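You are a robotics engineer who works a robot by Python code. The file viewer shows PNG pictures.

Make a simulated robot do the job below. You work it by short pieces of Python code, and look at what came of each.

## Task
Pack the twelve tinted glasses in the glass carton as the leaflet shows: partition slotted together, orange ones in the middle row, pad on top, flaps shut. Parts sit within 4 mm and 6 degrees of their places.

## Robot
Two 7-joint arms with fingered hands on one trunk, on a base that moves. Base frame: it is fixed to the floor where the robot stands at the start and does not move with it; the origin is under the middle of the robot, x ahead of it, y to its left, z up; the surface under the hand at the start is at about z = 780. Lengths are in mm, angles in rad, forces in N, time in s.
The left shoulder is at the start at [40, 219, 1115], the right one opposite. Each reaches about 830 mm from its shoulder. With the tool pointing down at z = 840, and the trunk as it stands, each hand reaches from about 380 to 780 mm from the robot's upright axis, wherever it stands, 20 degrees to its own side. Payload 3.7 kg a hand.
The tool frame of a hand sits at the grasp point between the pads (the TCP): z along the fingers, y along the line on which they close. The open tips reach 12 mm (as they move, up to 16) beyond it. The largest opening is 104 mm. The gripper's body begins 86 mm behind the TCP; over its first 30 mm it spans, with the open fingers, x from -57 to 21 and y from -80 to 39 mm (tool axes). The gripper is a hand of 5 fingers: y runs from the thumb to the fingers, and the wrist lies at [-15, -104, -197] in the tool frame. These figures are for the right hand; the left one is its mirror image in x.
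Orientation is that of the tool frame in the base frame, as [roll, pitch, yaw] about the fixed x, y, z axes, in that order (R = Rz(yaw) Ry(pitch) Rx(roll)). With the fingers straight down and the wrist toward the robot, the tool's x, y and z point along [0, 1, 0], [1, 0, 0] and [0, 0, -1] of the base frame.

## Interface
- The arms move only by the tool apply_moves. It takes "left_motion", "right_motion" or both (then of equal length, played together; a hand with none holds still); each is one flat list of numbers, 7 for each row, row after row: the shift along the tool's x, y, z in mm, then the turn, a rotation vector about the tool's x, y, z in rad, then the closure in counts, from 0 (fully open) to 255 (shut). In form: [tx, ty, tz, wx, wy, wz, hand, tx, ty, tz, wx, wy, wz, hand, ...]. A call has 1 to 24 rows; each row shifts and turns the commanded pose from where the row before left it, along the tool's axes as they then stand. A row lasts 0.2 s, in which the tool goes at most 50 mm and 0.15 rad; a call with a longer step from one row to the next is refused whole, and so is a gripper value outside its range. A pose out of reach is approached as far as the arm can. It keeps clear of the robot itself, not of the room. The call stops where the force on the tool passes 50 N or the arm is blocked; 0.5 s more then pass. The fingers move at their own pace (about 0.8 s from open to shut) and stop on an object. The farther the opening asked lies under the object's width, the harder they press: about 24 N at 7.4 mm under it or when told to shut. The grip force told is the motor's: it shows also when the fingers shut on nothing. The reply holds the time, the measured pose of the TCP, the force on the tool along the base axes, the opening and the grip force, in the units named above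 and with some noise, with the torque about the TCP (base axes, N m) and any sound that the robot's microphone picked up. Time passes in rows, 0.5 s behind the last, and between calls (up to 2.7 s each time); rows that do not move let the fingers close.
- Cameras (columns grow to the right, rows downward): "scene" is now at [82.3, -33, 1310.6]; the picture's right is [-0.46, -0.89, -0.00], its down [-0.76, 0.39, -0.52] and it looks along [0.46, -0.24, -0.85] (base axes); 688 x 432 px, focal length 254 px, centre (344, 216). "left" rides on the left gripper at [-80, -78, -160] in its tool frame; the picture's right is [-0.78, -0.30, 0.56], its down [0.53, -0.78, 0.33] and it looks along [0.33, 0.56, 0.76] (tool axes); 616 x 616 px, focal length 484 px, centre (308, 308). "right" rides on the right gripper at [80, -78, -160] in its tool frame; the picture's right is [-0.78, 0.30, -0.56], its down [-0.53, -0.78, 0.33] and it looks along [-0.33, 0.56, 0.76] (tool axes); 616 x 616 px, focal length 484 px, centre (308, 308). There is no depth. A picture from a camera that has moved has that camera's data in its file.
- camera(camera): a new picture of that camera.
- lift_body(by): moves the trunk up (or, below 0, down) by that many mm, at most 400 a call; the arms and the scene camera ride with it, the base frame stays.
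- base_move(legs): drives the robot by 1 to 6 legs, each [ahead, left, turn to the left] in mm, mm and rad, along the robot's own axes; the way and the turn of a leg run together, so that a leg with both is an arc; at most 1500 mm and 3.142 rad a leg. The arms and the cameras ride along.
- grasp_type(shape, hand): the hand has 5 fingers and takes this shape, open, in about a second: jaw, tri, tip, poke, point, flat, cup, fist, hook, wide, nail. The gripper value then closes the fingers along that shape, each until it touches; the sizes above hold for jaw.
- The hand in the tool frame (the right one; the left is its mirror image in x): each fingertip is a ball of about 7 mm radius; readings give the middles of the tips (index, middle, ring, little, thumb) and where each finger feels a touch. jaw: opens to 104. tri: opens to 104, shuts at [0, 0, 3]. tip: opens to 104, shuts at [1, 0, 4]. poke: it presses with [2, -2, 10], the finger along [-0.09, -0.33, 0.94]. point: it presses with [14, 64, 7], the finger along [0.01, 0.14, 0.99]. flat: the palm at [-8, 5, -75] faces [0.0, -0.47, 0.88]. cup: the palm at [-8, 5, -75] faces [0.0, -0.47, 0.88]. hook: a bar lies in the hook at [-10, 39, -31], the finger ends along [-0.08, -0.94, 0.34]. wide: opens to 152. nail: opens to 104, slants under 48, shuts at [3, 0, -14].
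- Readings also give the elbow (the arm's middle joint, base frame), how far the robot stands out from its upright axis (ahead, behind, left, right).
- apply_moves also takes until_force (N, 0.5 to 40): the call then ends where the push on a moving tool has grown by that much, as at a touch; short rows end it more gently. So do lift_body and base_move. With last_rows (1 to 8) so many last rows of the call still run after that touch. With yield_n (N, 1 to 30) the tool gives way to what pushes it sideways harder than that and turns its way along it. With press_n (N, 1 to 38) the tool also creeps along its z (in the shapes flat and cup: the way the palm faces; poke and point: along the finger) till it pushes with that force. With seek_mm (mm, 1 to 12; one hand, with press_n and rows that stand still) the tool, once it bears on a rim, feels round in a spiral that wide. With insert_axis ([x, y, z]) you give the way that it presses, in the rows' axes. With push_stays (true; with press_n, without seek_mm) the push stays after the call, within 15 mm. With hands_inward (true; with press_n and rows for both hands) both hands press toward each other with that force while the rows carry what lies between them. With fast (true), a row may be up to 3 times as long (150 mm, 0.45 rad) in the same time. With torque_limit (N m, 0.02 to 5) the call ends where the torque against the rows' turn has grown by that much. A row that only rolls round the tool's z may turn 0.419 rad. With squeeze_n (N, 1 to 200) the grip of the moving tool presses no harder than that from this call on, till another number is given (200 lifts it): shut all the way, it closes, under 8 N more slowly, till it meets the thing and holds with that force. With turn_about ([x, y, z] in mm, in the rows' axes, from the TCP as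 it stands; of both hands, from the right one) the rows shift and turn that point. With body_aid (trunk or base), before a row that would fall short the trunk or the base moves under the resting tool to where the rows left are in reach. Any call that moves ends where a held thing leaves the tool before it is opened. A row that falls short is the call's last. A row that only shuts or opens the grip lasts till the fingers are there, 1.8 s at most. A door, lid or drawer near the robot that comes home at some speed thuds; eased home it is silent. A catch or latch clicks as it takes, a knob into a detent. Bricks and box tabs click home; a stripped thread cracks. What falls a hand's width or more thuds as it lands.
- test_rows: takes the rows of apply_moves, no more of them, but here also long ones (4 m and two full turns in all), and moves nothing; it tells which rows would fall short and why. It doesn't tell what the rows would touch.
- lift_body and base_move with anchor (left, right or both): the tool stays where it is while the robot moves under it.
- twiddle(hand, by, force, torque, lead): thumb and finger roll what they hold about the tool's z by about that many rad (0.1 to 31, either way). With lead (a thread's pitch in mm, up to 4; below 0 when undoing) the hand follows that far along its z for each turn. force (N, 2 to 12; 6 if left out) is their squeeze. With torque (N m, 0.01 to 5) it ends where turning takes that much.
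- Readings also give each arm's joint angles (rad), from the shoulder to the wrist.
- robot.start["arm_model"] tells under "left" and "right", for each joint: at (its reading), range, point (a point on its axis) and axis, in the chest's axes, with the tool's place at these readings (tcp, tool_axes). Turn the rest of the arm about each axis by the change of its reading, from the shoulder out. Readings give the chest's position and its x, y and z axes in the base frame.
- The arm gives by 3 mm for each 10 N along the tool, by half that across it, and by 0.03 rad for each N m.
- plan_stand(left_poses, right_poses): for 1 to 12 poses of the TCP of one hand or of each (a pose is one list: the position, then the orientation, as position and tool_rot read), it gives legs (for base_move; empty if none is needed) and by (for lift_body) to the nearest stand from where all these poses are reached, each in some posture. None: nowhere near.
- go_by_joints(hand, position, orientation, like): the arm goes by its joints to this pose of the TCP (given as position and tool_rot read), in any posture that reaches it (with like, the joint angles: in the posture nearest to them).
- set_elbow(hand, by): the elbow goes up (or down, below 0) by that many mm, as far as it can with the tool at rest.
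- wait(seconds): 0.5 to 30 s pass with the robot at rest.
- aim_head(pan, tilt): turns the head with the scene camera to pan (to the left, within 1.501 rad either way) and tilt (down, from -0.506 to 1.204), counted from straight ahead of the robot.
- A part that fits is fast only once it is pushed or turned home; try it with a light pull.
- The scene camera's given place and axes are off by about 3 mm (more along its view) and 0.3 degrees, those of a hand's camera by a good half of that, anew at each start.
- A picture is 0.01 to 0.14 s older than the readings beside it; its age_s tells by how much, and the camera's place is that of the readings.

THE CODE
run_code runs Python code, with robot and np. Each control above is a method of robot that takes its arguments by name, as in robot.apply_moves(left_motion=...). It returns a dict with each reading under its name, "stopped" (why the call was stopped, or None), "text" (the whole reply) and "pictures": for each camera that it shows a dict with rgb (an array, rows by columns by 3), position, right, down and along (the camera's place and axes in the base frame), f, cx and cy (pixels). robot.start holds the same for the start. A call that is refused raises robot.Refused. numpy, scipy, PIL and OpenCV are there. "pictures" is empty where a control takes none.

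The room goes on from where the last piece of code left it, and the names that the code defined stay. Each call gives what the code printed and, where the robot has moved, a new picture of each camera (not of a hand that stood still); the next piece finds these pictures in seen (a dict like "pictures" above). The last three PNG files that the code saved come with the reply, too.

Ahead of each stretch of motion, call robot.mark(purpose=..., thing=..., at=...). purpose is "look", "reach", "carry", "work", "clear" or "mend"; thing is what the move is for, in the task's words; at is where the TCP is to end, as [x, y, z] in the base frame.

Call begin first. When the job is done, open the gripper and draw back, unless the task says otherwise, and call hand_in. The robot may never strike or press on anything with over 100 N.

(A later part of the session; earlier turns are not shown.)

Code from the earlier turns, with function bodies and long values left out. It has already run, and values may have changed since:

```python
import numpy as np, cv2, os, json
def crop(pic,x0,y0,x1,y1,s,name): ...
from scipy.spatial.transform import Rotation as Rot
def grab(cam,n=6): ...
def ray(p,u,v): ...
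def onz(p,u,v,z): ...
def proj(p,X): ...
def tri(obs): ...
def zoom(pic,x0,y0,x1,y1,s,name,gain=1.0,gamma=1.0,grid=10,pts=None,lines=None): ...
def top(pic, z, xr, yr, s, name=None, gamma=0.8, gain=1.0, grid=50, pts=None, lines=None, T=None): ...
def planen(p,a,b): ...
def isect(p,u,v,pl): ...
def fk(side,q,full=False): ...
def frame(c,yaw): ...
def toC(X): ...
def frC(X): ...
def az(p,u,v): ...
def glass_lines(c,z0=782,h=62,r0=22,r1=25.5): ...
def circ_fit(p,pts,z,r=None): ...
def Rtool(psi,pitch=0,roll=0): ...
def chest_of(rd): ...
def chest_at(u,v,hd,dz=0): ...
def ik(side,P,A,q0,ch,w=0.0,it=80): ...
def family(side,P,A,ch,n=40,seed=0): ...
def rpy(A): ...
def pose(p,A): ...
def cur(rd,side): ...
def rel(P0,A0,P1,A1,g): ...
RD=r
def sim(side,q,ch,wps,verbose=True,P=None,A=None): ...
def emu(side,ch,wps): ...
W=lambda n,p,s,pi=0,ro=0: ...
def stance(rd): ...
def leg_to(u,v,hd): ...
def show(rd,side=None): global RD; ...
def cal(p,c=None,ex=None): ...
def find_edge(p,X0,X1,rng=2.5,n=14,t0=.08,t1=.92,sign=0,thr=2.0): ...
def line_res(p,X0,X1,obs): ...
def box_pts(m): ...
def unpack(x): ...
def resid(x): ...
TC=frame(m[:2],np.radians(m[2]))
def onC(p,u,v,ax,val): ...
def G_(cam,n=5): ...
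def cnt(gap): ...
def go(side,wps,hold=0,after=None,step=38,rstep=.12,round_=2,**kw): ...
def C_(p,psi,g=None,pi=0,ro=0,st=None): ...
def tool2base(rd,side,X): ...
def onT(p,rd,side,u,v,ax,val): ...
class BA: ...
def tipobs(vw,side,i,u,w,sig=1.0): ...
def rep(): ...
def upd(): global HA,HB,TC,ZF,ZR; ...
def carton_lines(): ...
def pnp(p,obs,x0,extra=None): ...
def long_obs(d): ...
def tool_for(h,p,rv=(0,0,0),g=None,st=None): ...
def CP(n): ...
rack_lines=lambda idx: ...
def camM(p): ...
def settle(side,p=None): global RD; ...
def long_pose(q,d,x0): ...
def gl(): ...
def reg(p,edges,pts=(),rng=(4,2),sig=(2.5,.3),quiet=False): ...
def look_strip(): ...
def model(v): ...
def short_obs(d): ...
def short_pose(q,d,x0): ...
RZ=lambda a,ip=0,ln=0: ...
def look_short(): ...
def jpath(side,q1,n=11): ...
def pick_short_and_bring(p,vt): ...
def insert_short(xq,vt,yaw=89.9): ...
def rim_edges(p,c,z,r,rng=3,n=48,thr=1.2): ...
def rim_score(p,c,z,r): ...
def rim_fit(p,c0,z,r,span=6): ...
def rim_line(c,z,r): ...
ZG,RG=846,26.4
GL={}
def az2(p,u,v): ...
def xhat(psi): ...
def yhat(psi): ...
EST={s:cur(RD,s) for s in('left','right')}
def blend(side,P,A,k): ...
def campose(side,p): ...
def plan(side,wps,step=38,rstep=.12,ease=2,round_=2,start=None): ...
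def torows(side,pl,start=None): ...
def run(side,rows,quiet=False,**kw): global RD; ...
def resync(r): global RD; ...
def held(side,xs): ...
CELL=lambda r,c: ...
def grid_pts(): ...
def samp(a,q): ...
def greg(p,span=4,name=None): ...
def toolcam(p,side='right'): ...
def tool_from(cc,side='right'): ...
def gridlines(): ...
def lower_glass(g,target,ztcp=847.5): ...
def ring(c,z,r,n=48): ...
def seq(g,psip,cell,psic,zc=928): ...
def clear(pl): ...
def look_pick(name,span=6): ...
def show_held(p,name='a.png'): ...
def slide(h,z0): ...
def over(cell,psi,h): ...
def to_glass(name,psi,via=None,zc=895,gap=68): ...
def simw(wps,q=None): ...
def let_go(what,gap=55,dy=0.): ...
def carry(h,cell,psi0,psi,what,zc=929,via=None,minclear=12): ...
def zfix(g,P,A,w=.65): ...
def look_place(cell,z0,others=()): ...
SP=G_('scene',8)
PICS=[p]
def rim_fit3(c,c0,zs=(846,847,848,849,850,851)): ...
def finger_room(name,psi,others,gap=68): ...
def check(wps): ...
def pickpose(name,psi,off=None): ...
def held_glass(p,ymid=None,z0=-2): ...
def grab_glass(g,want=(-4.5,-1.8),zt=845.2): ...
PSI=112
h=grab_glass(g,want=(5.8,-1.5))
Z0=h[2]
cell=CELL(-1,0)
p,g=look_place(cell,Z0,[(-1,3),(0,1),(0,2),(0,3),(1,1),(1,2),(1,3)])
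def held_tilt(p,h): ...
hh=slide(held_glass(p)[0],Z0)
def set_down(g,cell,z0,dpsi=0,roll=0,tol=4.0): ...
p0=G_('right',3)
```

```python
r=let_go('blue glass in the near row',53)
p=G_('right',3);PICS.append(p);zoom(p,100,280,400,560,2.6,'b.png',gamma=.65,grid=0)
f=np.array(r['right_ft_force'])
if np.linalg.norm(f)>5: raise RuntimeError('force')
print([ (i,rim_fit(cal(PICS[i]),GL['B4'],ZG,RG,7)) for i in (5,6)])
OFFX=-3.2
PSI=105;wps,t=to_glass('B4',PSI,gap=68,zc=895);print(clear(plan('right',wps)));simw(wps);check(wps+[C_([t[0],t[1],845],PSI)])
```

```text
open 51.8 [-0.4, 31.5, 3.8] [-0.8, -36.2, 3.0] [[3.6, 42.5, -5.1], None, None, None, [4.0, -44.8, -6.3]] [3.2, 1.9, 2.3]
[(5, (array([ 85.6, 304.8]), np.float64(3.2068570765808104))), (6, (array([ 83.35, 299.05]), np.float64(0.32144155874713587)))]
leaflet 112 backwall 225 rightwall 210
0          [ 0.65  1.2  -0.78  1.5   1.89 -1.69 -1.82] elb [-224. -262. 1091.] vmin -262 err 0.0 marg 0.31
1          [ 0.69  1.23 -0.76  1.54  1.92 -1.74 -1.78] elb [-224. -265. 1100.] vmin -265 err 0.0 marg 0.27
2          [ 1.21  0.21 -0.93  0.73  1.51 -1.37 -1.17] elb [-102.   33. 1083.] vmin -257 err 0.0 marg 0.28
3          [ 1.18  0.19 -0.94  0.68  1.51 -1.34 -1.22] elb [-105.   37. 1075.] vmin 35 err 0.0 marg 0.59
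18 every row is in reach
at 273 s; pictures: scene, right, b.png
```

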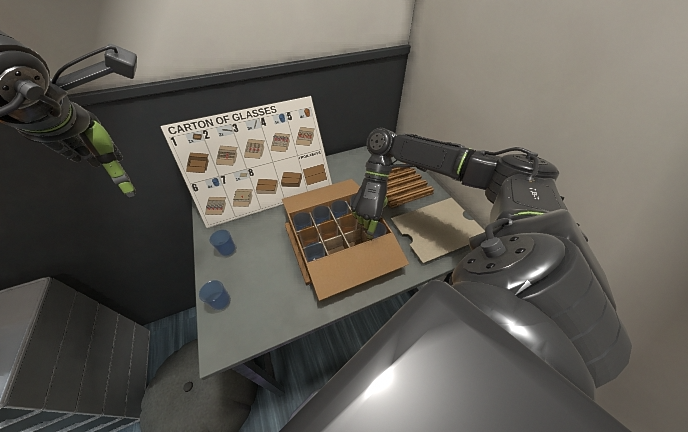

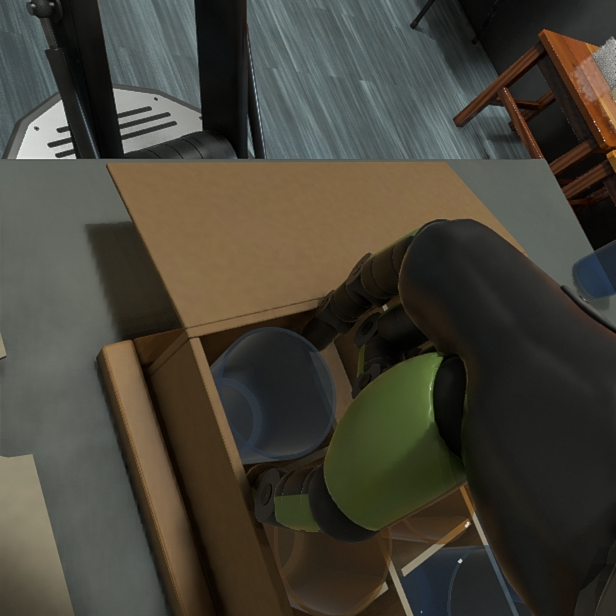

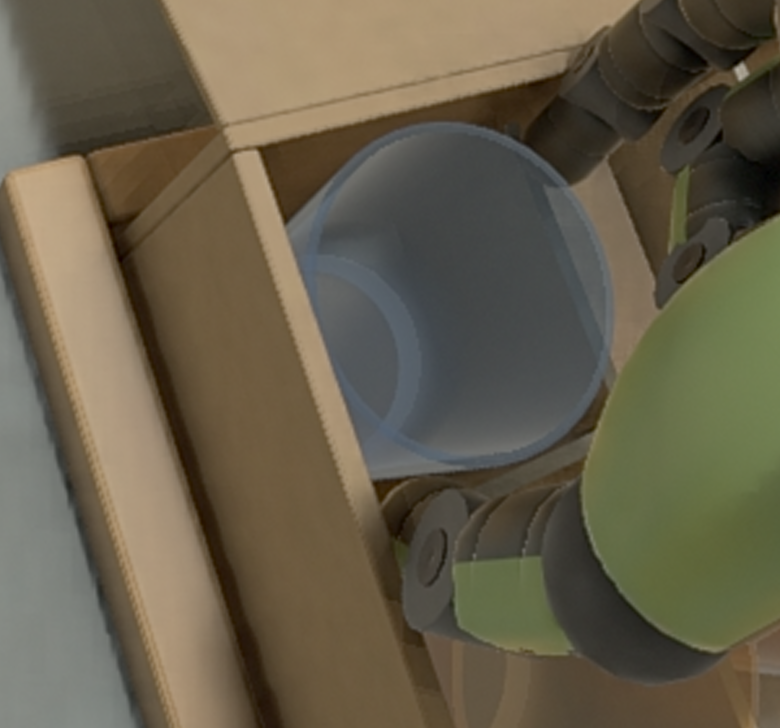

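```python
d=TC[:3,:3]@np.array([1.2,1.0,0]);wps[0]=(wps[0][0]+d,)+wps[0][1:];wps[1]=(wps[1][0]+d,)+wps[1][1:]
robot.mark(purpose="reach",thing="blue glass",at=[float(v) for v in frC([t[0],t[1],845])])
r=go('right',wps,hold=1)
p,g=look_pick('B4')
SQ=G_('scene',6);zoom(cal(SQ),260,160,440,320,5,'b.png',gamma=.8,grid=0)
```

```text
t 278.0 stopped: None stance [-503.26  183.21   18.37   70.  ] out [670.0, 328.0, 347.0, 346.0]
  right C [ 88.7 306.6 871.4] psi 105.0 z [-0. -0. -1.] F [-0.3  0.5 -0.5] T [0.05 0.03 0.03] gap 68.0 ff 0.0 tip
    q [1.164, 0.206, -0.913, 0.733, 1.482, -1.351, -1.189] elb [-107.   32. 1072.]
    tips [[0.0, 40.4, 4.2], [-8.6, -2.7, -47.2], [-25.4, -6.4, -55.6], [-36.3, -8.1, -61.4], [0.3, -42.4, 3.3]]
  >> right joints allow a turn about the tool's z of: [2.269, -0.175]
    est [ 90.2 306.8 871.8]
rim [ 85.9 306.8] score 4.60 was [ 87.6 306. ] tool by cam [ 89.9 304.9 871.1] est [ 90.2 306.8 871.8]
glass in tool [ 3.4  3.  25.1]
at 278 s; pictures: scene, right, a.png, b.png
```

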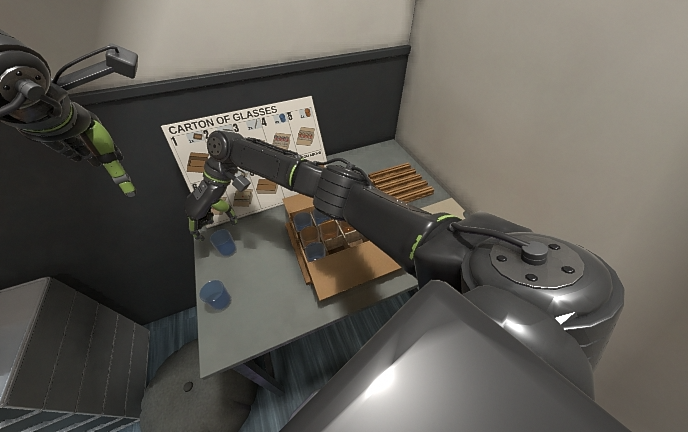

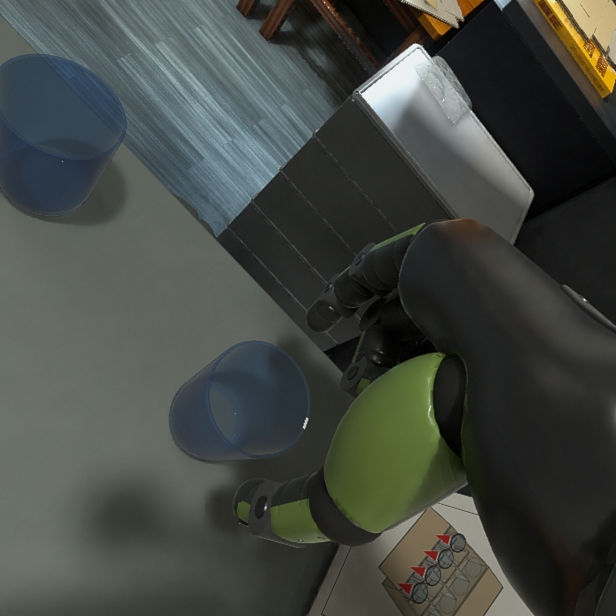

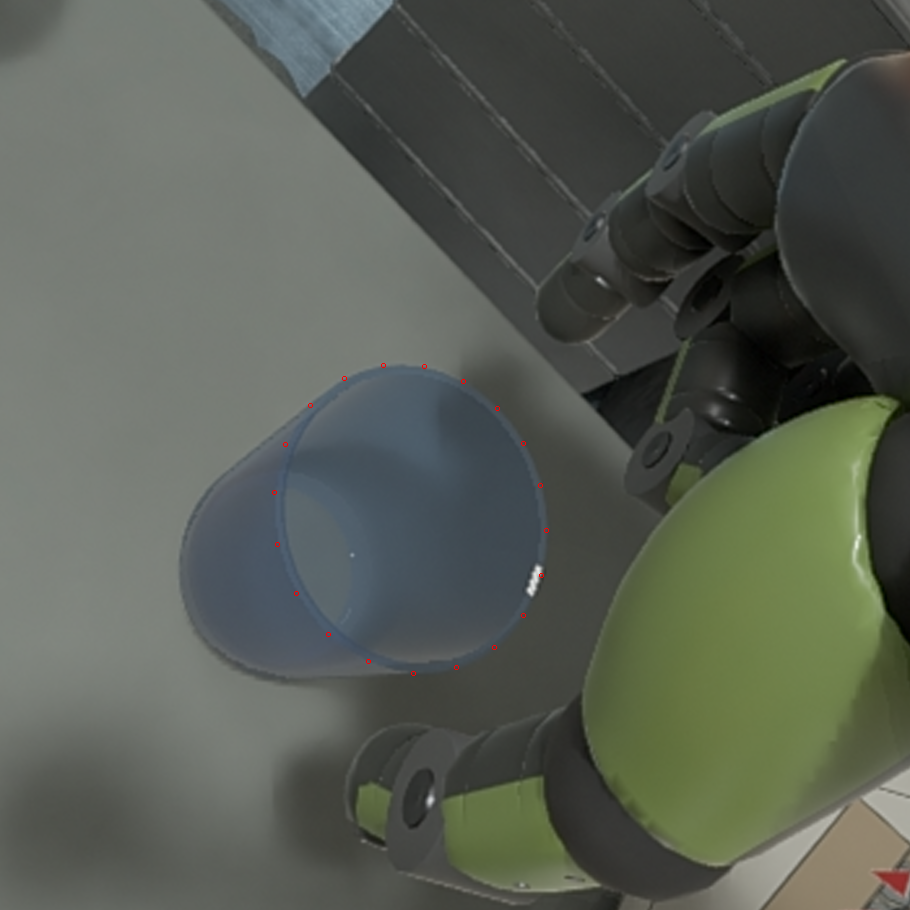

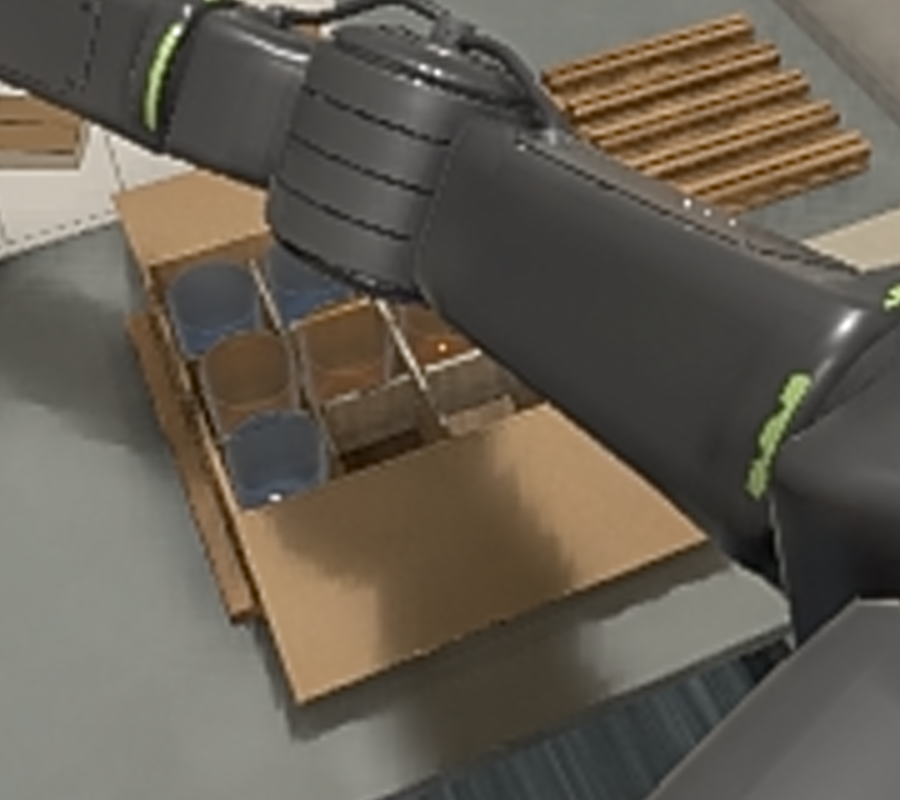

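```python
HX=3.;h=grab_glass(g,want=(3.2,-1.5));Z0=h[2]
cell=CELL(-1,1);OFF=np.array([1.8,-.3])
r=carry(h,cell,PSI,122,'blue glass to the near row',zc=928)
p,g=look_place(cell,Z0,[(-1,0),(-1,3),(0,0),(0,1)]);PICS.append(p)
hh=slide(held_glass(p)[0],Z0);print(hh,held_tilt(p,hh))
```

```text
down [ 90.7 310.3 845. ] [0.1, -0.3, 0.1] None
shut 45.9 7.9 [0.4, 27.8, 3.7] [0.3, -32.3, 2.5] [[0.2, 23.5, 3.6], None, None, None, [0.0, -27.9, 2.2]] [0.13, 0.0, -0.08]
z0 -0.9 held [ 3.3 -1.3 -0.9] 4.6
leaflet 104 backwall 226 rightwall 261
0          [ 1.18  0.2  -0.9   0.73  1.48 -1.37 -1.18] elb [-103.   37. 1076.] vmin 37 err 0.0 marg 0.58
1          [ 1.22  0.24 -0.89  0.83  1.49 -1.43 -1.1 ] elb [ -97.   26. 1088.] vmin 26 err 0.0 marg 0.58
2          [ 0.66  1.21 -0.61  1.72  1.94 -1.59 -1.4 ] elb [-222. -261. 1096.] vmin -261 err 0.0 marg 0.41
3          [ 0.61  1.25 -0.6   1.72  1.96 -1.57 -1.46] elb [-231. -269. 1102.] vmin -269 err 0.0 marg 0.44
t 285.2 stopped: None stance [-503.7   180.91   18.37   69.9 ] out [662.0, 329.0, 345.0, 589.0]
  right C [-54.  -27.2 919.2] psi 121.8 z [ 0.  0. -1.] F [-0.3 -0.8 -0.7] T [-0.02  0.03  0.02] gap 45.0 ff 7.9 tip
    q [0.639, 1.257, -0.639, 1.733, 1.967, -1.555, -1.447] elb [-236. -272. 1103.]
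    tips [[0.4, 27.8, 3.7], [-8.3, -2.0, -59.0], [-25.4, -5.1, -64.8], [-35.8, -6.7, -70.6], [0.3, -32.3, 2.5]]
  >> left_mean force: [-0.14, -0.03, -0.16]
  >> right_mean force: [-0.13, 0.32, -0.68]
  >> right_touch: [[-0.1, 23.8, 3.1], -, -, -, [-0.5, -26.8, 3.5]]
  >> right joints allow a turn about the tool's z of: [1.222, -2.094]
    est [-54.6 -26.7 919. ]
greg n 111 score 0.45 e [-1.49  0.85  3.   -0.05  0.07  0.12]
tool by grid [-57.5 -27.1 922.7] est [-54.6 -26.7 919. ] held [ 2.5 -2.1 -0.9] glass [-58.5 -30.2 923.7] -> [-58.1 -29.  921.3] cell [-58.65 -29.05] tilt [-0. -0. -1.]
   (-1, 0) [-1.5  0.5] 4.9
   (-1, 3) [-1.8 -4.8] 3.1
   (0, 0) [-1.   1.8] 2.4
   (0, 1) [0.  0.8] 3.7
[ 2.48 -2.09 -0.92] (np.float64(-1.75), np.float64(8.908098456078104))
at 285 s; pictures: scene, right, a.png
```

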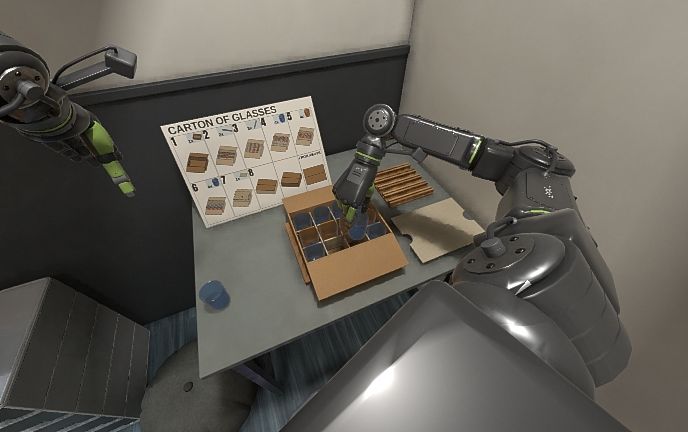

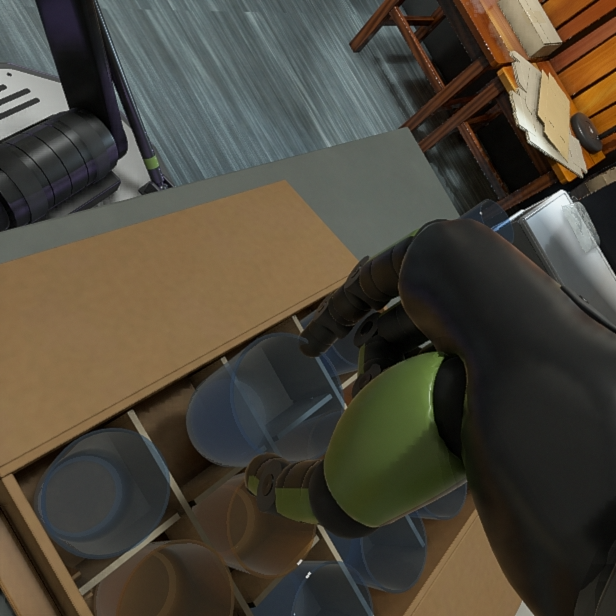

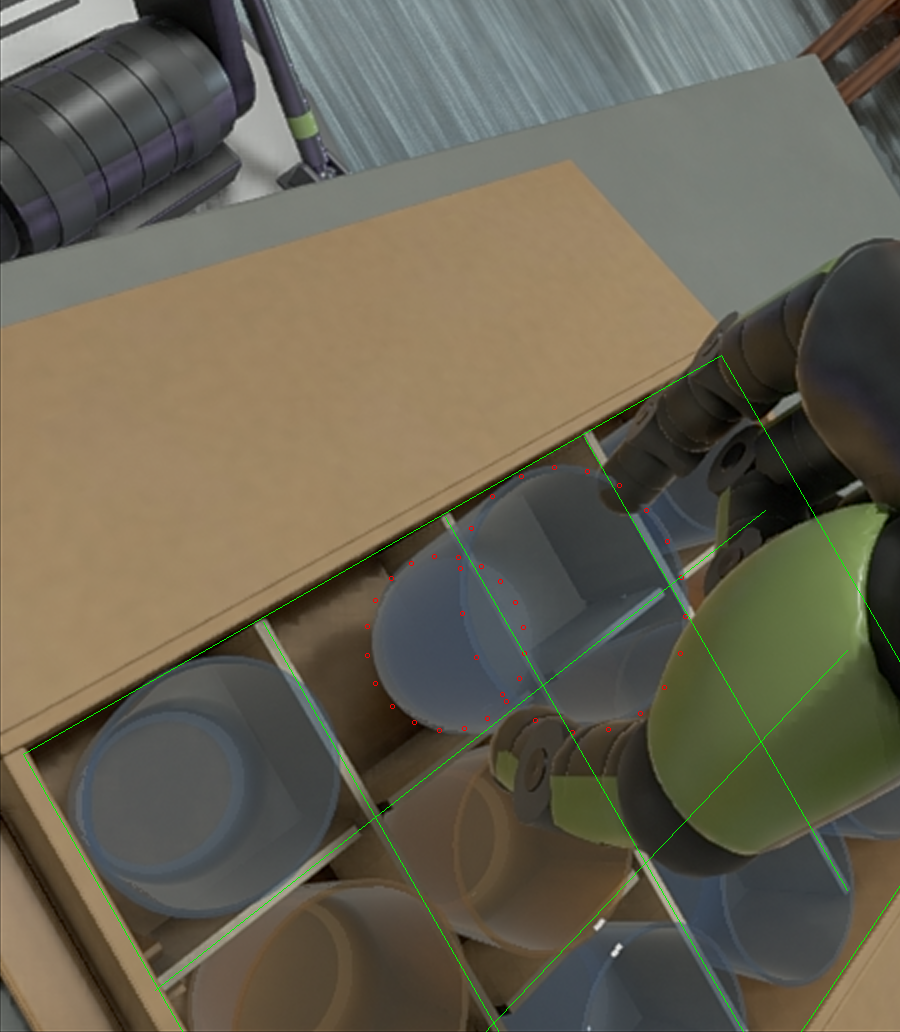

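```python
r=set_down(g,cell+[0,0],Z0,roll=1.5);r=let_go('blue glass in the near row',54)
p=G_('right',3);PICS.append(p);zoom(p,100,280,400,560,2.6,'b.png',gamma=.65,grid=0)
if np.linalg.norm(r['right_ft_force'])>4: raise RuntimeError('force')
OFFX=-4.2
PSI=115;wps,t=to_glass('B7',PSI,gap=68,zc=893);simw(wps);check(wps+[C_([t[0],t[1],845],PSI)])
robot.mark(purpose="reach",thing="blue glass",at=[float(v) for v in frC([t[0],t[1],845])])
r=go('right',wps,hold=1)
p,g=look_pick('B7')
```

```text
mid [-54.4 -26.8 863.8] [0.1, 0.3, -0.4]
low [-55.8 -26.1 847.1] aim z 847.3 [-0.7  0.2  1.2] [[0.1, 22.9, 2.5], None, None, None, [-0.8, -27.2, 3.8]]
open 53.7 [-0.2, 33.7, 3.7] [0.2, -35.5, 3.2] None [-1.2, -0.9, 0.0]
0          [ 0.58  1.2  -0.72  1.65  1.9  -1.48 -1.54] elb [-229. -263. 1083.] vmin -263 err 0.0 marg 0.53
1          [ 0.61  1.22 -0.7   1.68  1.93 -1.52 -1.5 ] elb [-228. -266. 1092.] vmin -266 err 0.0 marg 0.49
2          [ 1.01  0.31 -0.99  1.43  1.43 -1.37 -0.79] elb [-121.   -7. 1028.] vmin -259 err 0.0 marg 0.50
3          [ 0.98  0.31 -1.01  1.41  1.41 -1.33 -0.83] elb [-126.   -8. 1019.] vmin -8 err 0.0 marg 0.66
17 every row is in reach
t 293.4 stopped: None stance [-505.03  182.22   18.38   68.7 ] out [662.0, 329.0, 347.0, 377.0]
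  right C [-61.7 343.6 871.1] psi 115.1 z [-0. -0. -1.] F [-0.6 -0.4 -0.5] T [-0.01 -0.03  0.01] gap 65.6 ff 0.0 tip
    q [0.97, 0.307, -0.998, 1.417, 1.401, -1.342, -0.82] elb [-131.   -8. 1018.]
    tips [[-0.1, 41.0, 4.8], [-7.0, -4.1, -47.7], [-25.2, -7.7, -56.1], [-35.7, -8.4, -61.9], [-1.1, -41.7, 3.2]]
  >> right joints allow a turn about the tool's z of: [3.665, -1.396]
    est [-60.2 342.5 871.8]
rim [-63.8 338.9] score 4.63 was [-63.5 340.4] tool by cam [-61.5 341.3 870.2] est [-60.2 342.5 871.8]
glass in tool [ 3.  -1.1 24.2]
at 293 s; pictures: scene, right, b.png, a.png
```

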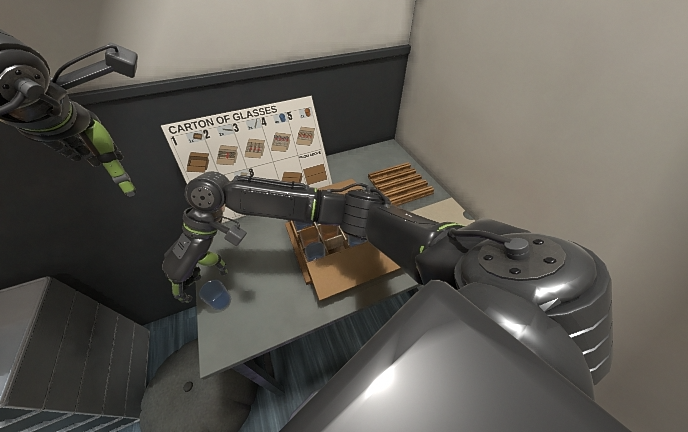

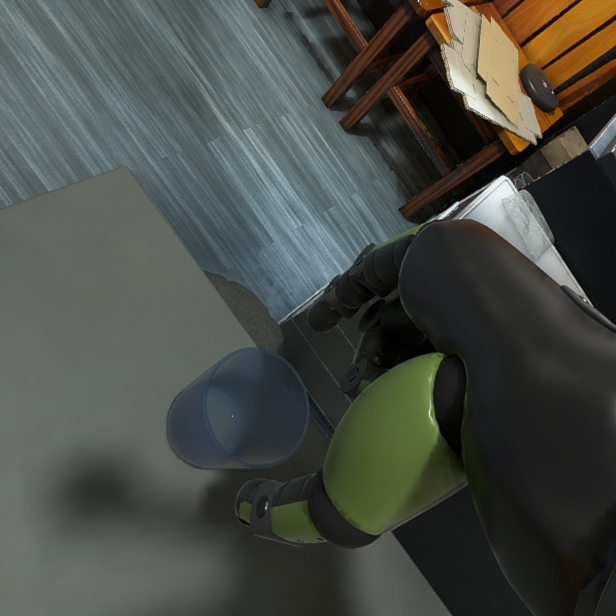

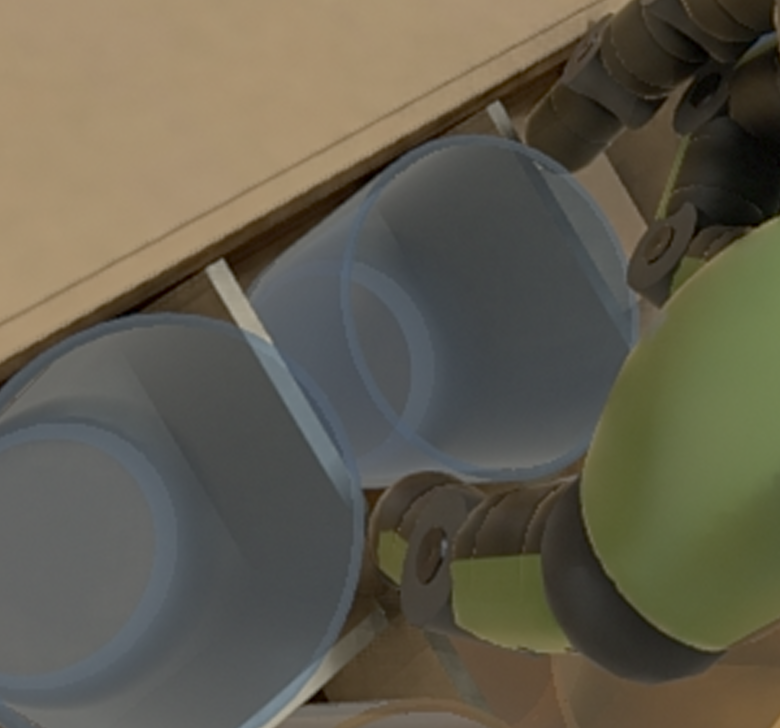

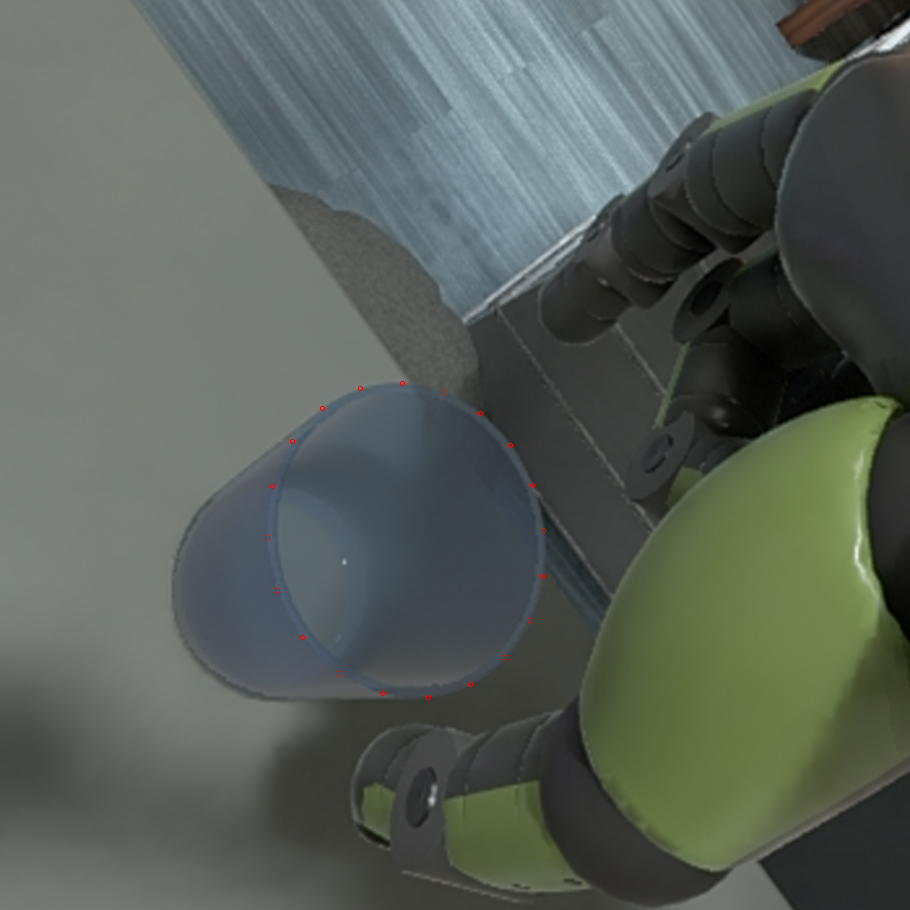

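```python
HX=4.;h=grab_glass(g,want=(4.0,-1.5));Z0=h[2]
cell=CELL(-1,2)
r=carry(h,cell,PSI,128,'blue glass to the near row',zc=928)
p,g=look_place(cell,Z0,[(-1,0),(-1,1),(-1,3),(0,0),(0,1),(0,2)]);PICS.append(p)
hh=slide(held_glass(p)[0],Z0);print(hh,held_tilt(p,hh))
```

```text
down [-60.9 342.9 844.2] [0.0, -0.6, -0.2] None
shut 46.5 8.2 [-0.5, 28.4, 3.4] [-0.2, -33.7, 3.0] [[-1.4, 23.6, 2.4], None, None, None, [-0.4, -26.6, 1.8]] [0.08, 0.07, 0.16]
z0 -1.4 held [ 3.3 -1.9 -1.4] 4.4
leaflet 216 backwall 327 rightwall 320
0          [ 0.99  0.31 -0.98  1.42  1.41 -1.36 -0.81] elb [-125.   -5. 1023.] vmin -6 err 0.0 marg 0.64
1          [ 1.05  0.32 -0.95  1.47  1.45 -1.43 -0.76] elb [-116.   -8. 1039.] vmin -8 err 0.0 marg 0.58
2          [ 0.78  1.04 -0.69  1.74  1.86 -1.64 -1.31] elb [-191. -223. 1071.] vmin -223 err 0.0 marg 0.37
3          [ 0.75  1.07 -0.68  1.73  1.87 -1.64 -1.37] elb [-198. -231. 1073.] vmin -231 err 0.0 marg 0.37
t 300.3 stopped: None stance [-502.61  182.3    18.37   69.5 ] out [662.0, 329.0, 345.0, 569.0]
  right C [-56.2  32.  918.9] psi 128.1 z [ 0.   -0.01 -1.  ] F [-0.   0.2 -0.5] T [-0.02  0.03  0.02] gap 44.0 ff 8.1 tip
    q [0.761, 1.073, -0.709, 1.742, 1.873, -1.627, -1.36] elb [-200. -232. 1076.]
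    tips [[1.0, 28.9, 4.0], [-8.2, -2.7, -58.7], [-25.0, -4.7, -65.2], [-35.9, -5.7, -69.3], [-0.4, -31.9, 2.7]]
  >> left_mean force: [0.0, 0.02, 0.08]
  >> right_mean force: [0.16, 0.23, -0.48]
  >> right_touch: [[0.2, 23.8, 3.4], -, -, -, [-0.2, -25.8, 3.1]]
  >> right joints allow a turn about the tool's z of: [3.665, -2.094]
    est [-55.6  32.7 919. ]
greg n 111 score 0.37 e [-2.31  0.    0.97  0.08  0.01  0.21]
tool by grid [-57.9  33.3 920.2] est [-55.6  32.7 919. ] held [ 3.7 -1.9 -1.4] glass [-59.6  29.5 921.6] -> [-59.5  30.  920.8] cell [-58.65  29.65] tilt [-0.   -0.01 -1.  ]
   (-1, 0) [-1.   1.5] 1.4
   (-1, 1) [-0.2  1.2] 5.0
   (-1, 3) [2.2 2.8] 3.3
   (0, 0) [-5.8  5.5] 0.3
   (0, 1) [-0.5  1.2] 2.4
   (0, 2) [0. 3.] 3.7
[ 3.7  -1.9  -1.38] (np.float64(-2.25), np.float64(9.07522441538683))
at 300 s; pictures: scene, right, a.png
```

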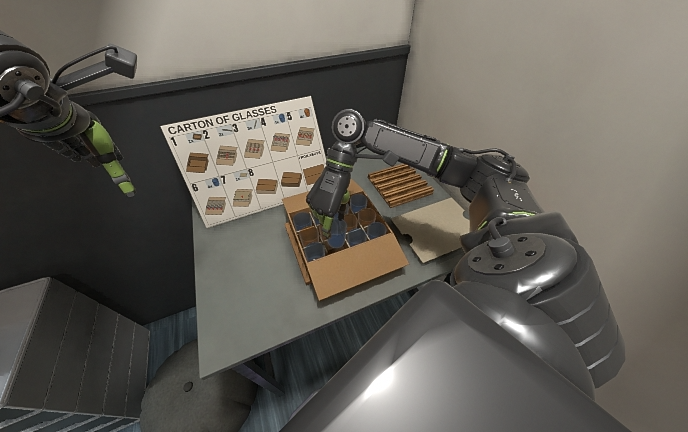

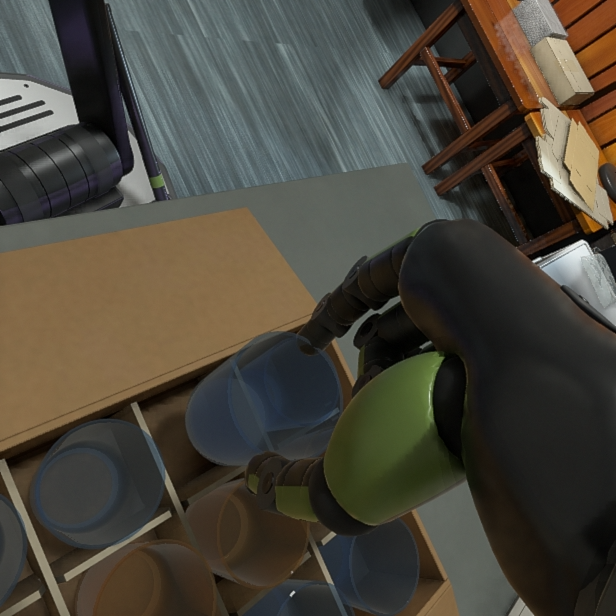

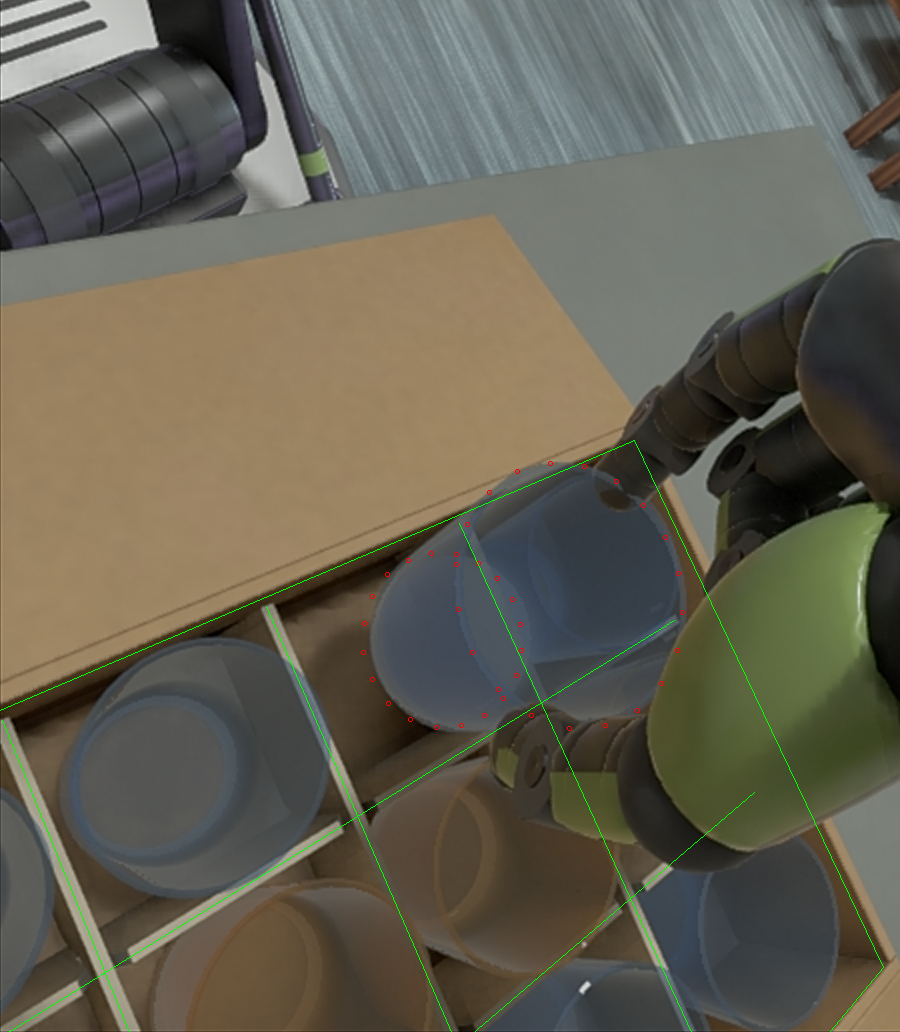

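```python
r=set_down(g,cell+[0.2,-.2],Z0,roll=2.0);r=let_go('blue glass in the near row',53)
p=G_('right',3);PICS.append(p);zoom(p,100,280,400,560,2.6,'b.png',gamma=.65,grid=0)
SP2=G_('scene',8)
c=cal(SP);zoom(c,380,180,500,280,8,'a.png',gamma=.8,grid=10)
```

```text
mid [-54.5  33.9 861.8] [0.3, -0.8, -1.9]
low [-54.8  32.7 847.3] aim z 846.8 [0.2 0.6 1.8] [[-0.7, 24.0, 3.7], None, None, None, [-0.1, -26.3, 2.8]]
open 54.3 [0.5, 34.6, 3.4] [-0.6, -35.3, 3.9] [[5.3, 43.7, -7.1], None, None, None, None] [1.0, -0.5, 0.5]
at 304 s; pictures: scene, right, b.png, a.png
```

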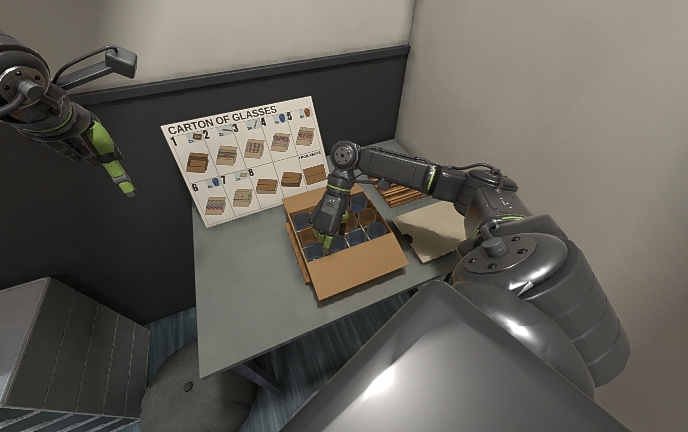

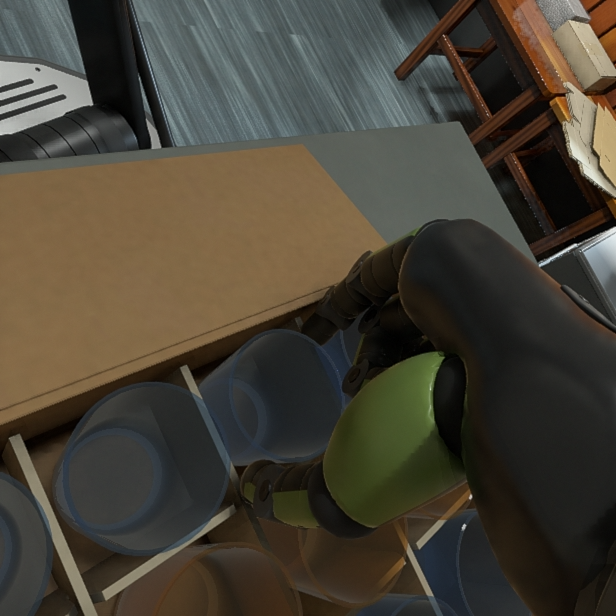

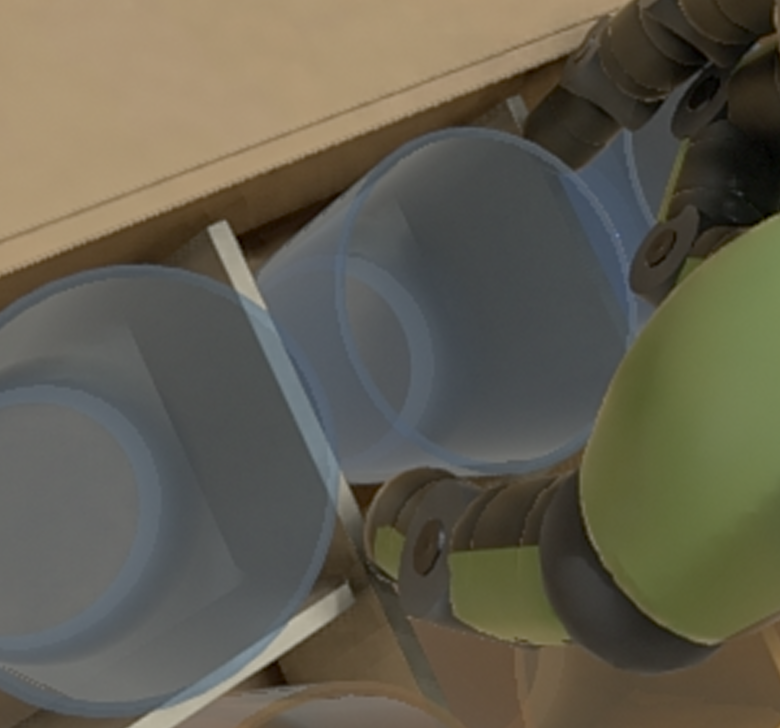

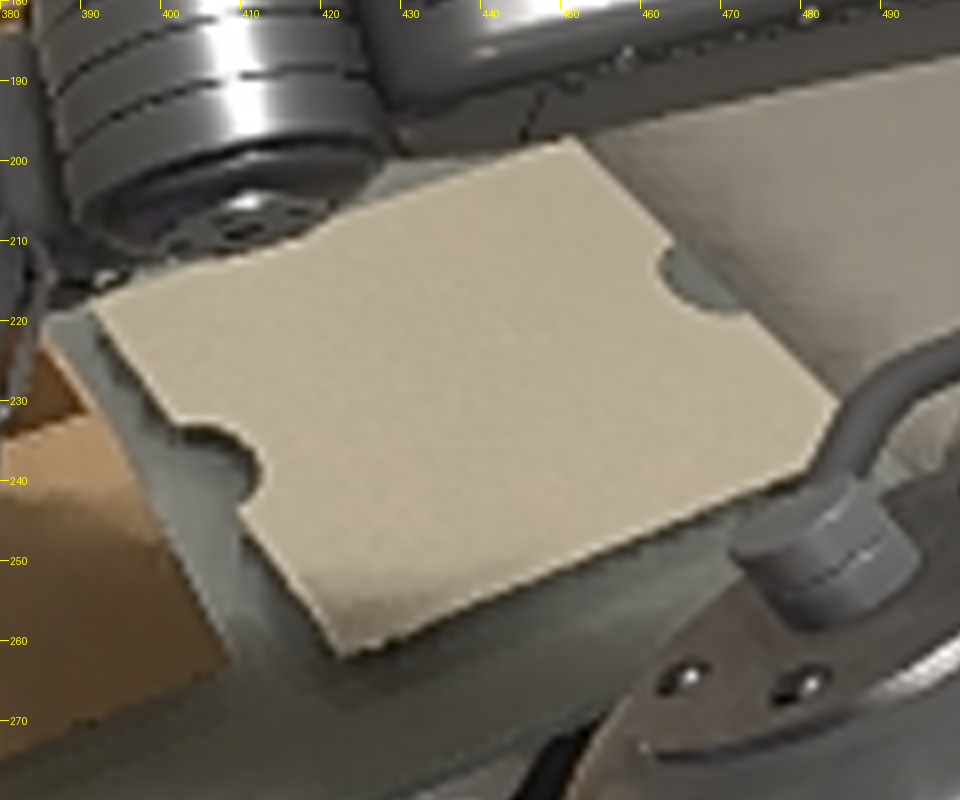

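```python
c=cal(SP)
for nm,(x,y) in dict(FL=(90,300),FR=(570,138),NL=(338,657),nL_far=(177,425),nL_near=(237,511),nL_apex=(258,455),nR_far=(676,241),nR_near=(752,311)).items():
    print(nm,toC(onz(c,380+x/8,180+y/8,800.9)).round(1))
q=np.array(RD['right_joint angles'])
wl=[W('up',[-55,33,885],128),W('mid',[-50,-70,945],65),W('hover',[-37,-176,840],0,0,4),W('pick',[-37,-176,801.5],0,0,4),W('up',[-37,-176,905],0,0,4),W('over',[58,113,905],0,3,4),W('set',[53,108,866],0,3,4)]
qq=sim('right',q,chest_of(RD),wl)
print(emu('right',chest_of(RD),wl))
for k in ('R3','R5','R9','R16','R22'): print(k,globals()[k]['rd']['right_shape'],globals()[k]['rd']['right_fingertips'])
```

```text
FL [  -4.5 -171.6  800.9]
FR [  -6.  -396.8  800.9]
NL [-173.6 -168.1  800.9]
nL_far [ -69.4 -170.3  800.9]
nL_near [-110.3 -169.5  800.9]
nL_apex [ -92.5 -189.8  800.9]
nR_far [ -68.9 -397.8  800.9]
nR_near [-109.  -399.7  800.9]
up         [ 0.69  1.06 -0.72  1.71  1.83 -1.57 -1.43] elb [-201. -231. 1064.] vmin -231 err 0.0 marg 0.43
mid        [ 0.38  1.85 -0.73  2.03  2.19 -0.65 -0.86] elb [-312. -309. 1258.] vmin -311 err 0.0 marg 0.48
hover      [-0.53  2.15 -0.64  2.04  2.57  0.44 -0.23] elb [-219. -239. 1317.] vmin -308 err 0.1 marg 0.29
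pick       [-0.7   2.06 -0.51  1.97  2.59  0.48 -0.29] elb [-209. -249. 1279.] vmin -249 err 0.0 marg 0.27
up         [-0.29  2.3  -0.78  2.13  2.53  0.31 -0.15] elb [-253. -223. 1372.] vmin -244 err 0.0 marg 0.27
over       [-0.88  2.54  0.02  1.98  2.83  0.43 -0.02] elb [-137. -115. 1333.] vmin -208 err 96.8 marg 0.03
set        [-1.01  2.54  0.05  1.95  2.83  0.52 -0.04] elb [-120. -109. 1305.] vmin -112 err 93.7 marg 0.03
every row is in reach
right 
R3 tri [[9.1, 17.0, 3.8], [-9.4, 16.9, 3.5], [-25.9, -7.0, -55.3], [-36.2, -8.3, -61.5], [-0.3, -18.0, 3.4]]
R5 tri [[8.2, 12.7, 4.3], [-9.6, 11.3, 2.7], [-25.2, -7.4, -55.4], [-37.0, -8.2, -63.2], [-0.3, -9.9, 2.0]]
R9 tri [[9.1, 13.9, 4.1], [-8.9, 12.8, 4.7], [-25.2, -7.9, -54.9], [-36.2, -9.3, -62.5], [0.1, -15.3, 3.8]]
R16 tri [[7.1, 14.7, 4.1], [-8.8, 15.6, 3.9], [-25.5, -7.0, -56.7], [-35.5, -8.6, -61.8], [-0.3, -15.7, 2.9]]
R22 tri [[9.0, 16.3, 2.9], [-8.9, 14.5, 3.7], [-26.1, -7.8, -54.6], [-37.4, -8.8, -61.7], [0.7, -16.1, 2.7]]
at 304 s; pictures: scene
```

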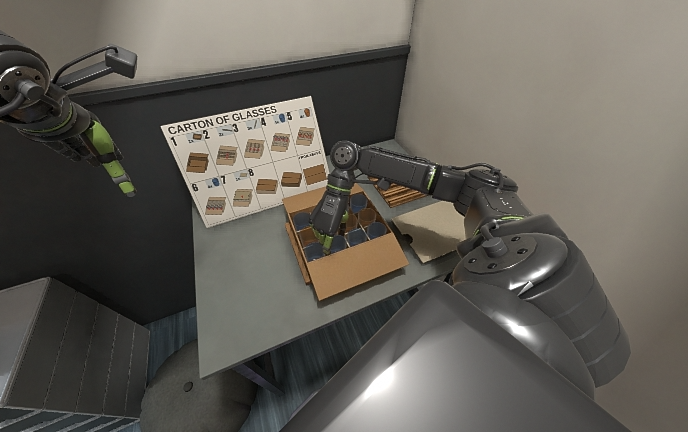

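```python
tail=[W('hover',[-37,-176,835],0,0,4),W('pick',[-37,-176,801.5],0,0,4),W('up',[-37,-176,895],0,0,4),W('over',[58,113,895],0,3,4),W('set',[53,108,866],0,3,4)]
for name,mid in dict(a=[W('mid',[-40,-40,900],40),W('m2',[-37,-165,885],0,0,4)],b=[W('mid',[0,0,900],10),W('m2',[-37,-165,885],0,0,4)],c=[W('mid',[-45,-160,890],90),W('m2',[-37,-176,860],20,0,4)]).items():
    print(name);qq=sim('right',q,chest_of(RD),[W('up',[-55,33,885],128)]+mid+tail)
print('low family')
for q0 in ([0.3,1.2,-0.6,2.0,1.2,-0.8,0.3],[0.4,1.05,0.15,1.8,0.95,-1.25,0.4],[0.0,1.2,-0.2,2.0,0.8,-0.8,0.7]):
    q1,e,pts=ik('right',tail[0][1],tail[0][2],q0,chest_of(RD));print(q1,e,pts[3].round());sim('right',q1,chest_of(RD),tail[1:])
```

```text
a
up         [ 0.69  1.06 -0.72  1.71  1.83 -1.57 -1.43] elb [-201. -231. 1064.] vmin -231 err 0.0 marg 0.43
mid        [ 0.3   1.73 -0.72  2.18  1.22 -0.51  0.34] elb [-294. -310. 1223.] vmin -310 err 0.0 marg 0.33
m2         [ 0.56  1.91 -1.19  2.13  0.72 -0.46  1.29] elb [-339. -314. 1261.] vmin -314 err 0.0 marg 0.33
hover      [ 0.61  1.8  -1.36  2.04  0.49 -0.41  1.44] elb [-325. -318. 1230.] vmin -318 err 0.0 marg 0.41
pick       [ 0.65  1.72 -1.46  1.97  0.32 -0.4   1.58] elb [-312. -317. 1208.] vmin -318 err 0.0 marg 0.51
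up         [ 0.54  1.95 -1.17  2.12  0.79 -0.41  1.24] elb [-344. -312. 1274.] vmin -318 err 0.0 marg 0.39
over       [ 0.84  0.9  -0.99  1.98  0.52 -1.42  1.27] elb [-166. -186. 1051.] vmin -316 err 0.0 marg 0.32
set        [ 0.78  0.91 -1.01  1.97  0.47 -1.36  1.3 ] elb [-175. -191. 1043.] vmin -191 err 0.0 marg 0.53
b
up         [ 0.69  1.06 -0.72  1.71  1.83 -1.57 -1.43] elb [-201. -231. 1064.] vmin -231 err 0.0 marg 0.43
mid        [ 0.42  1.32 -0.62  2.21  0.73 -1.19  1.03] elb [-252. -284. 1106.] vmin -297 err 0.0 marg 0.30
m2         [ 0.3   1.95 -1.01  2.13  0.57 -0.39  1.51] elb [-321. -303. 1285.] vmin -309 err 0.0 marg 0.29
hover      [ 0.37  1.82 -1.16  2.04  0.38 -0.38  1.6 ] elb [-313. -312. 1243.] vmin -312 err 0.0 marg 0.41
pick       [ 0.41  1.73 -1.25  1.97  0.24 -0.39  1.68] elb [-304. -314. 1216.] vmin -314 err 0.0 marg 0.51
up         [ 0.29  2.   -1.01  2.12  0.62 -0.34  1.48] elb [-326. -299. 1298.] vmin -314 err 0.0 marg 0.39
over       [ 0.66  0.79 -0.73  1.98  0.44 -1.51  1.11] elb [-184. -169. 1008.] vmin -309 err 0.0 marg 0.32
set        [ 0.59  0.81 -0.75  1.97  0.39 -1.43  1.14] elb [-196. -176. 1001.] vmin -176 err 0.0 marg 0.53
c
up         [ 0.69  1.06 -0.72  1.71  1.83 -1.57 -1.43] elb [-201. -231. 1064.] vmin -231 err 0.0 marg 0.43
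mid        [ 0.26  1.7  -0.72  1.59  2.43 -1.06 -1.68] elb [-291. -310. 1215.] vmin -310 err 0.0 marg 0.43
m2         [ 0.06  1.95 -0.93  1.95  2.83 -0.01 -1.02] elb [-297. -295. 1287.] vmin -310 err 0.0 marg 0.03
hover      [-0.36  2.02 -0.69  2.04  2.83  0.37 -0.62] elb [-249. -270. 1296.] vmin -293 err 0.0 marg 0.03
pick       [-0.49  1.92 -0.58  1.97  2.83  0.4  -0.68] elb [-244. -279. 1262.] vmin -279 err 0.0 marg 0.03
up         [-0.19  2.2  -0.79  2.12  2.83  0.28 -0.53] elb [-269. -249. 1351.] vmin -273 err 0.0 marg 0.03
over       [-0.92  2.54  0.03  1.96  2.83  0.45 -0.03] elb [-132. -113. 1325.] vmin -234 err 95.8 marg 0.03
set        [-1.01  2.54  0.05  1.95  2.83  0.52 -0.04] elb [-120. -109. 1305.] vmin -111 err 93.2 marg 0.03
low family
[ 0.38  1.82 -1.17  2.04  0.38 -0.38  1.59] 0.006258477841117927 [-314. -313. 1243.]
pick       [ 0.42  1.73 -1.26  1.97  0.25 -0.39  1.68] elb [-305. -314. 1215.] vmin -314 err 0.0 marg 0.51
up         [ 0.3   2.   -1.02  2.12  0.63 -0.34  1.47] elb [-327. -300. 1297.] vmin -314 err 0.0 marg 0.39
over       [ 0.67  0.8  -0.74  1.98  0.44 -1.5   1.12] elb [-183. -170. 1011.] vmin -309 err 0.0 marg 0.32
set        [ 0.6   0.81 -0.76  1.97  0.4  -1.43  1.15] elb [-194. -177. 1003.] vmin -177 err 0.0 marg 0.53
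[-0.52  0.71  0.64  2.04  0.81 -1.17  0.23] 0.0010124077458515833 [-426. -248.  973.]
pick       [-0.51  0.67  0.57  1.97  0.76 -1.09  0.2 ] elb [-431. -239.  964.] vmin -243 err 0.0 marg 0.51
up         [-0.51  0.79  0.75  2.12  0.9  -1.32  0.29] elb [-411. -264.  990.] vmin -264 err 0.0 marg 0.39
over       [ 0.46  0.55 -0.4   1.98  0.27 -1.61  0.83] elb [-215. -120.  947.] vmin -264 err 0.0 marg 0.32
set        [ 0.39  0.57 -0.41  1.97  0.24 -1.53  0.85] elb [-232. -129.  939.] vmin -129 err 0.0 marg 0.44
[-0.91  1.05  0.65  2.04  0.86 -0.83  0.6 ] 0.005092218546631417 [-410. -312. 1081.]
pick       [-0.86  1.05  0.51  1.97  0.78 -0.75  0.63] elb [-405. -310. 1073.] vmin -311 err 0.0 marg 0.26
up         [-0.97  1.06  0.88  2.12  0.99 -0.98  0.55] elb [-413. -316. 1093.] vmin -316 err 0.0 marg 0.18
over       [-1.12  2.42  0.62  1.98  0.73 -0.89  2.03] elb [-117. -131. 1275.] vmin -319 err 0.1 marg 0.03
set        [-1.12  2.52  0.47  1.97  0.62 -0.82  2.24] elb [-109. -103. 1281.] vmin -119 err 0.0 marg 0.03
at 304 s; pictures: none, as the robot has not moved
```

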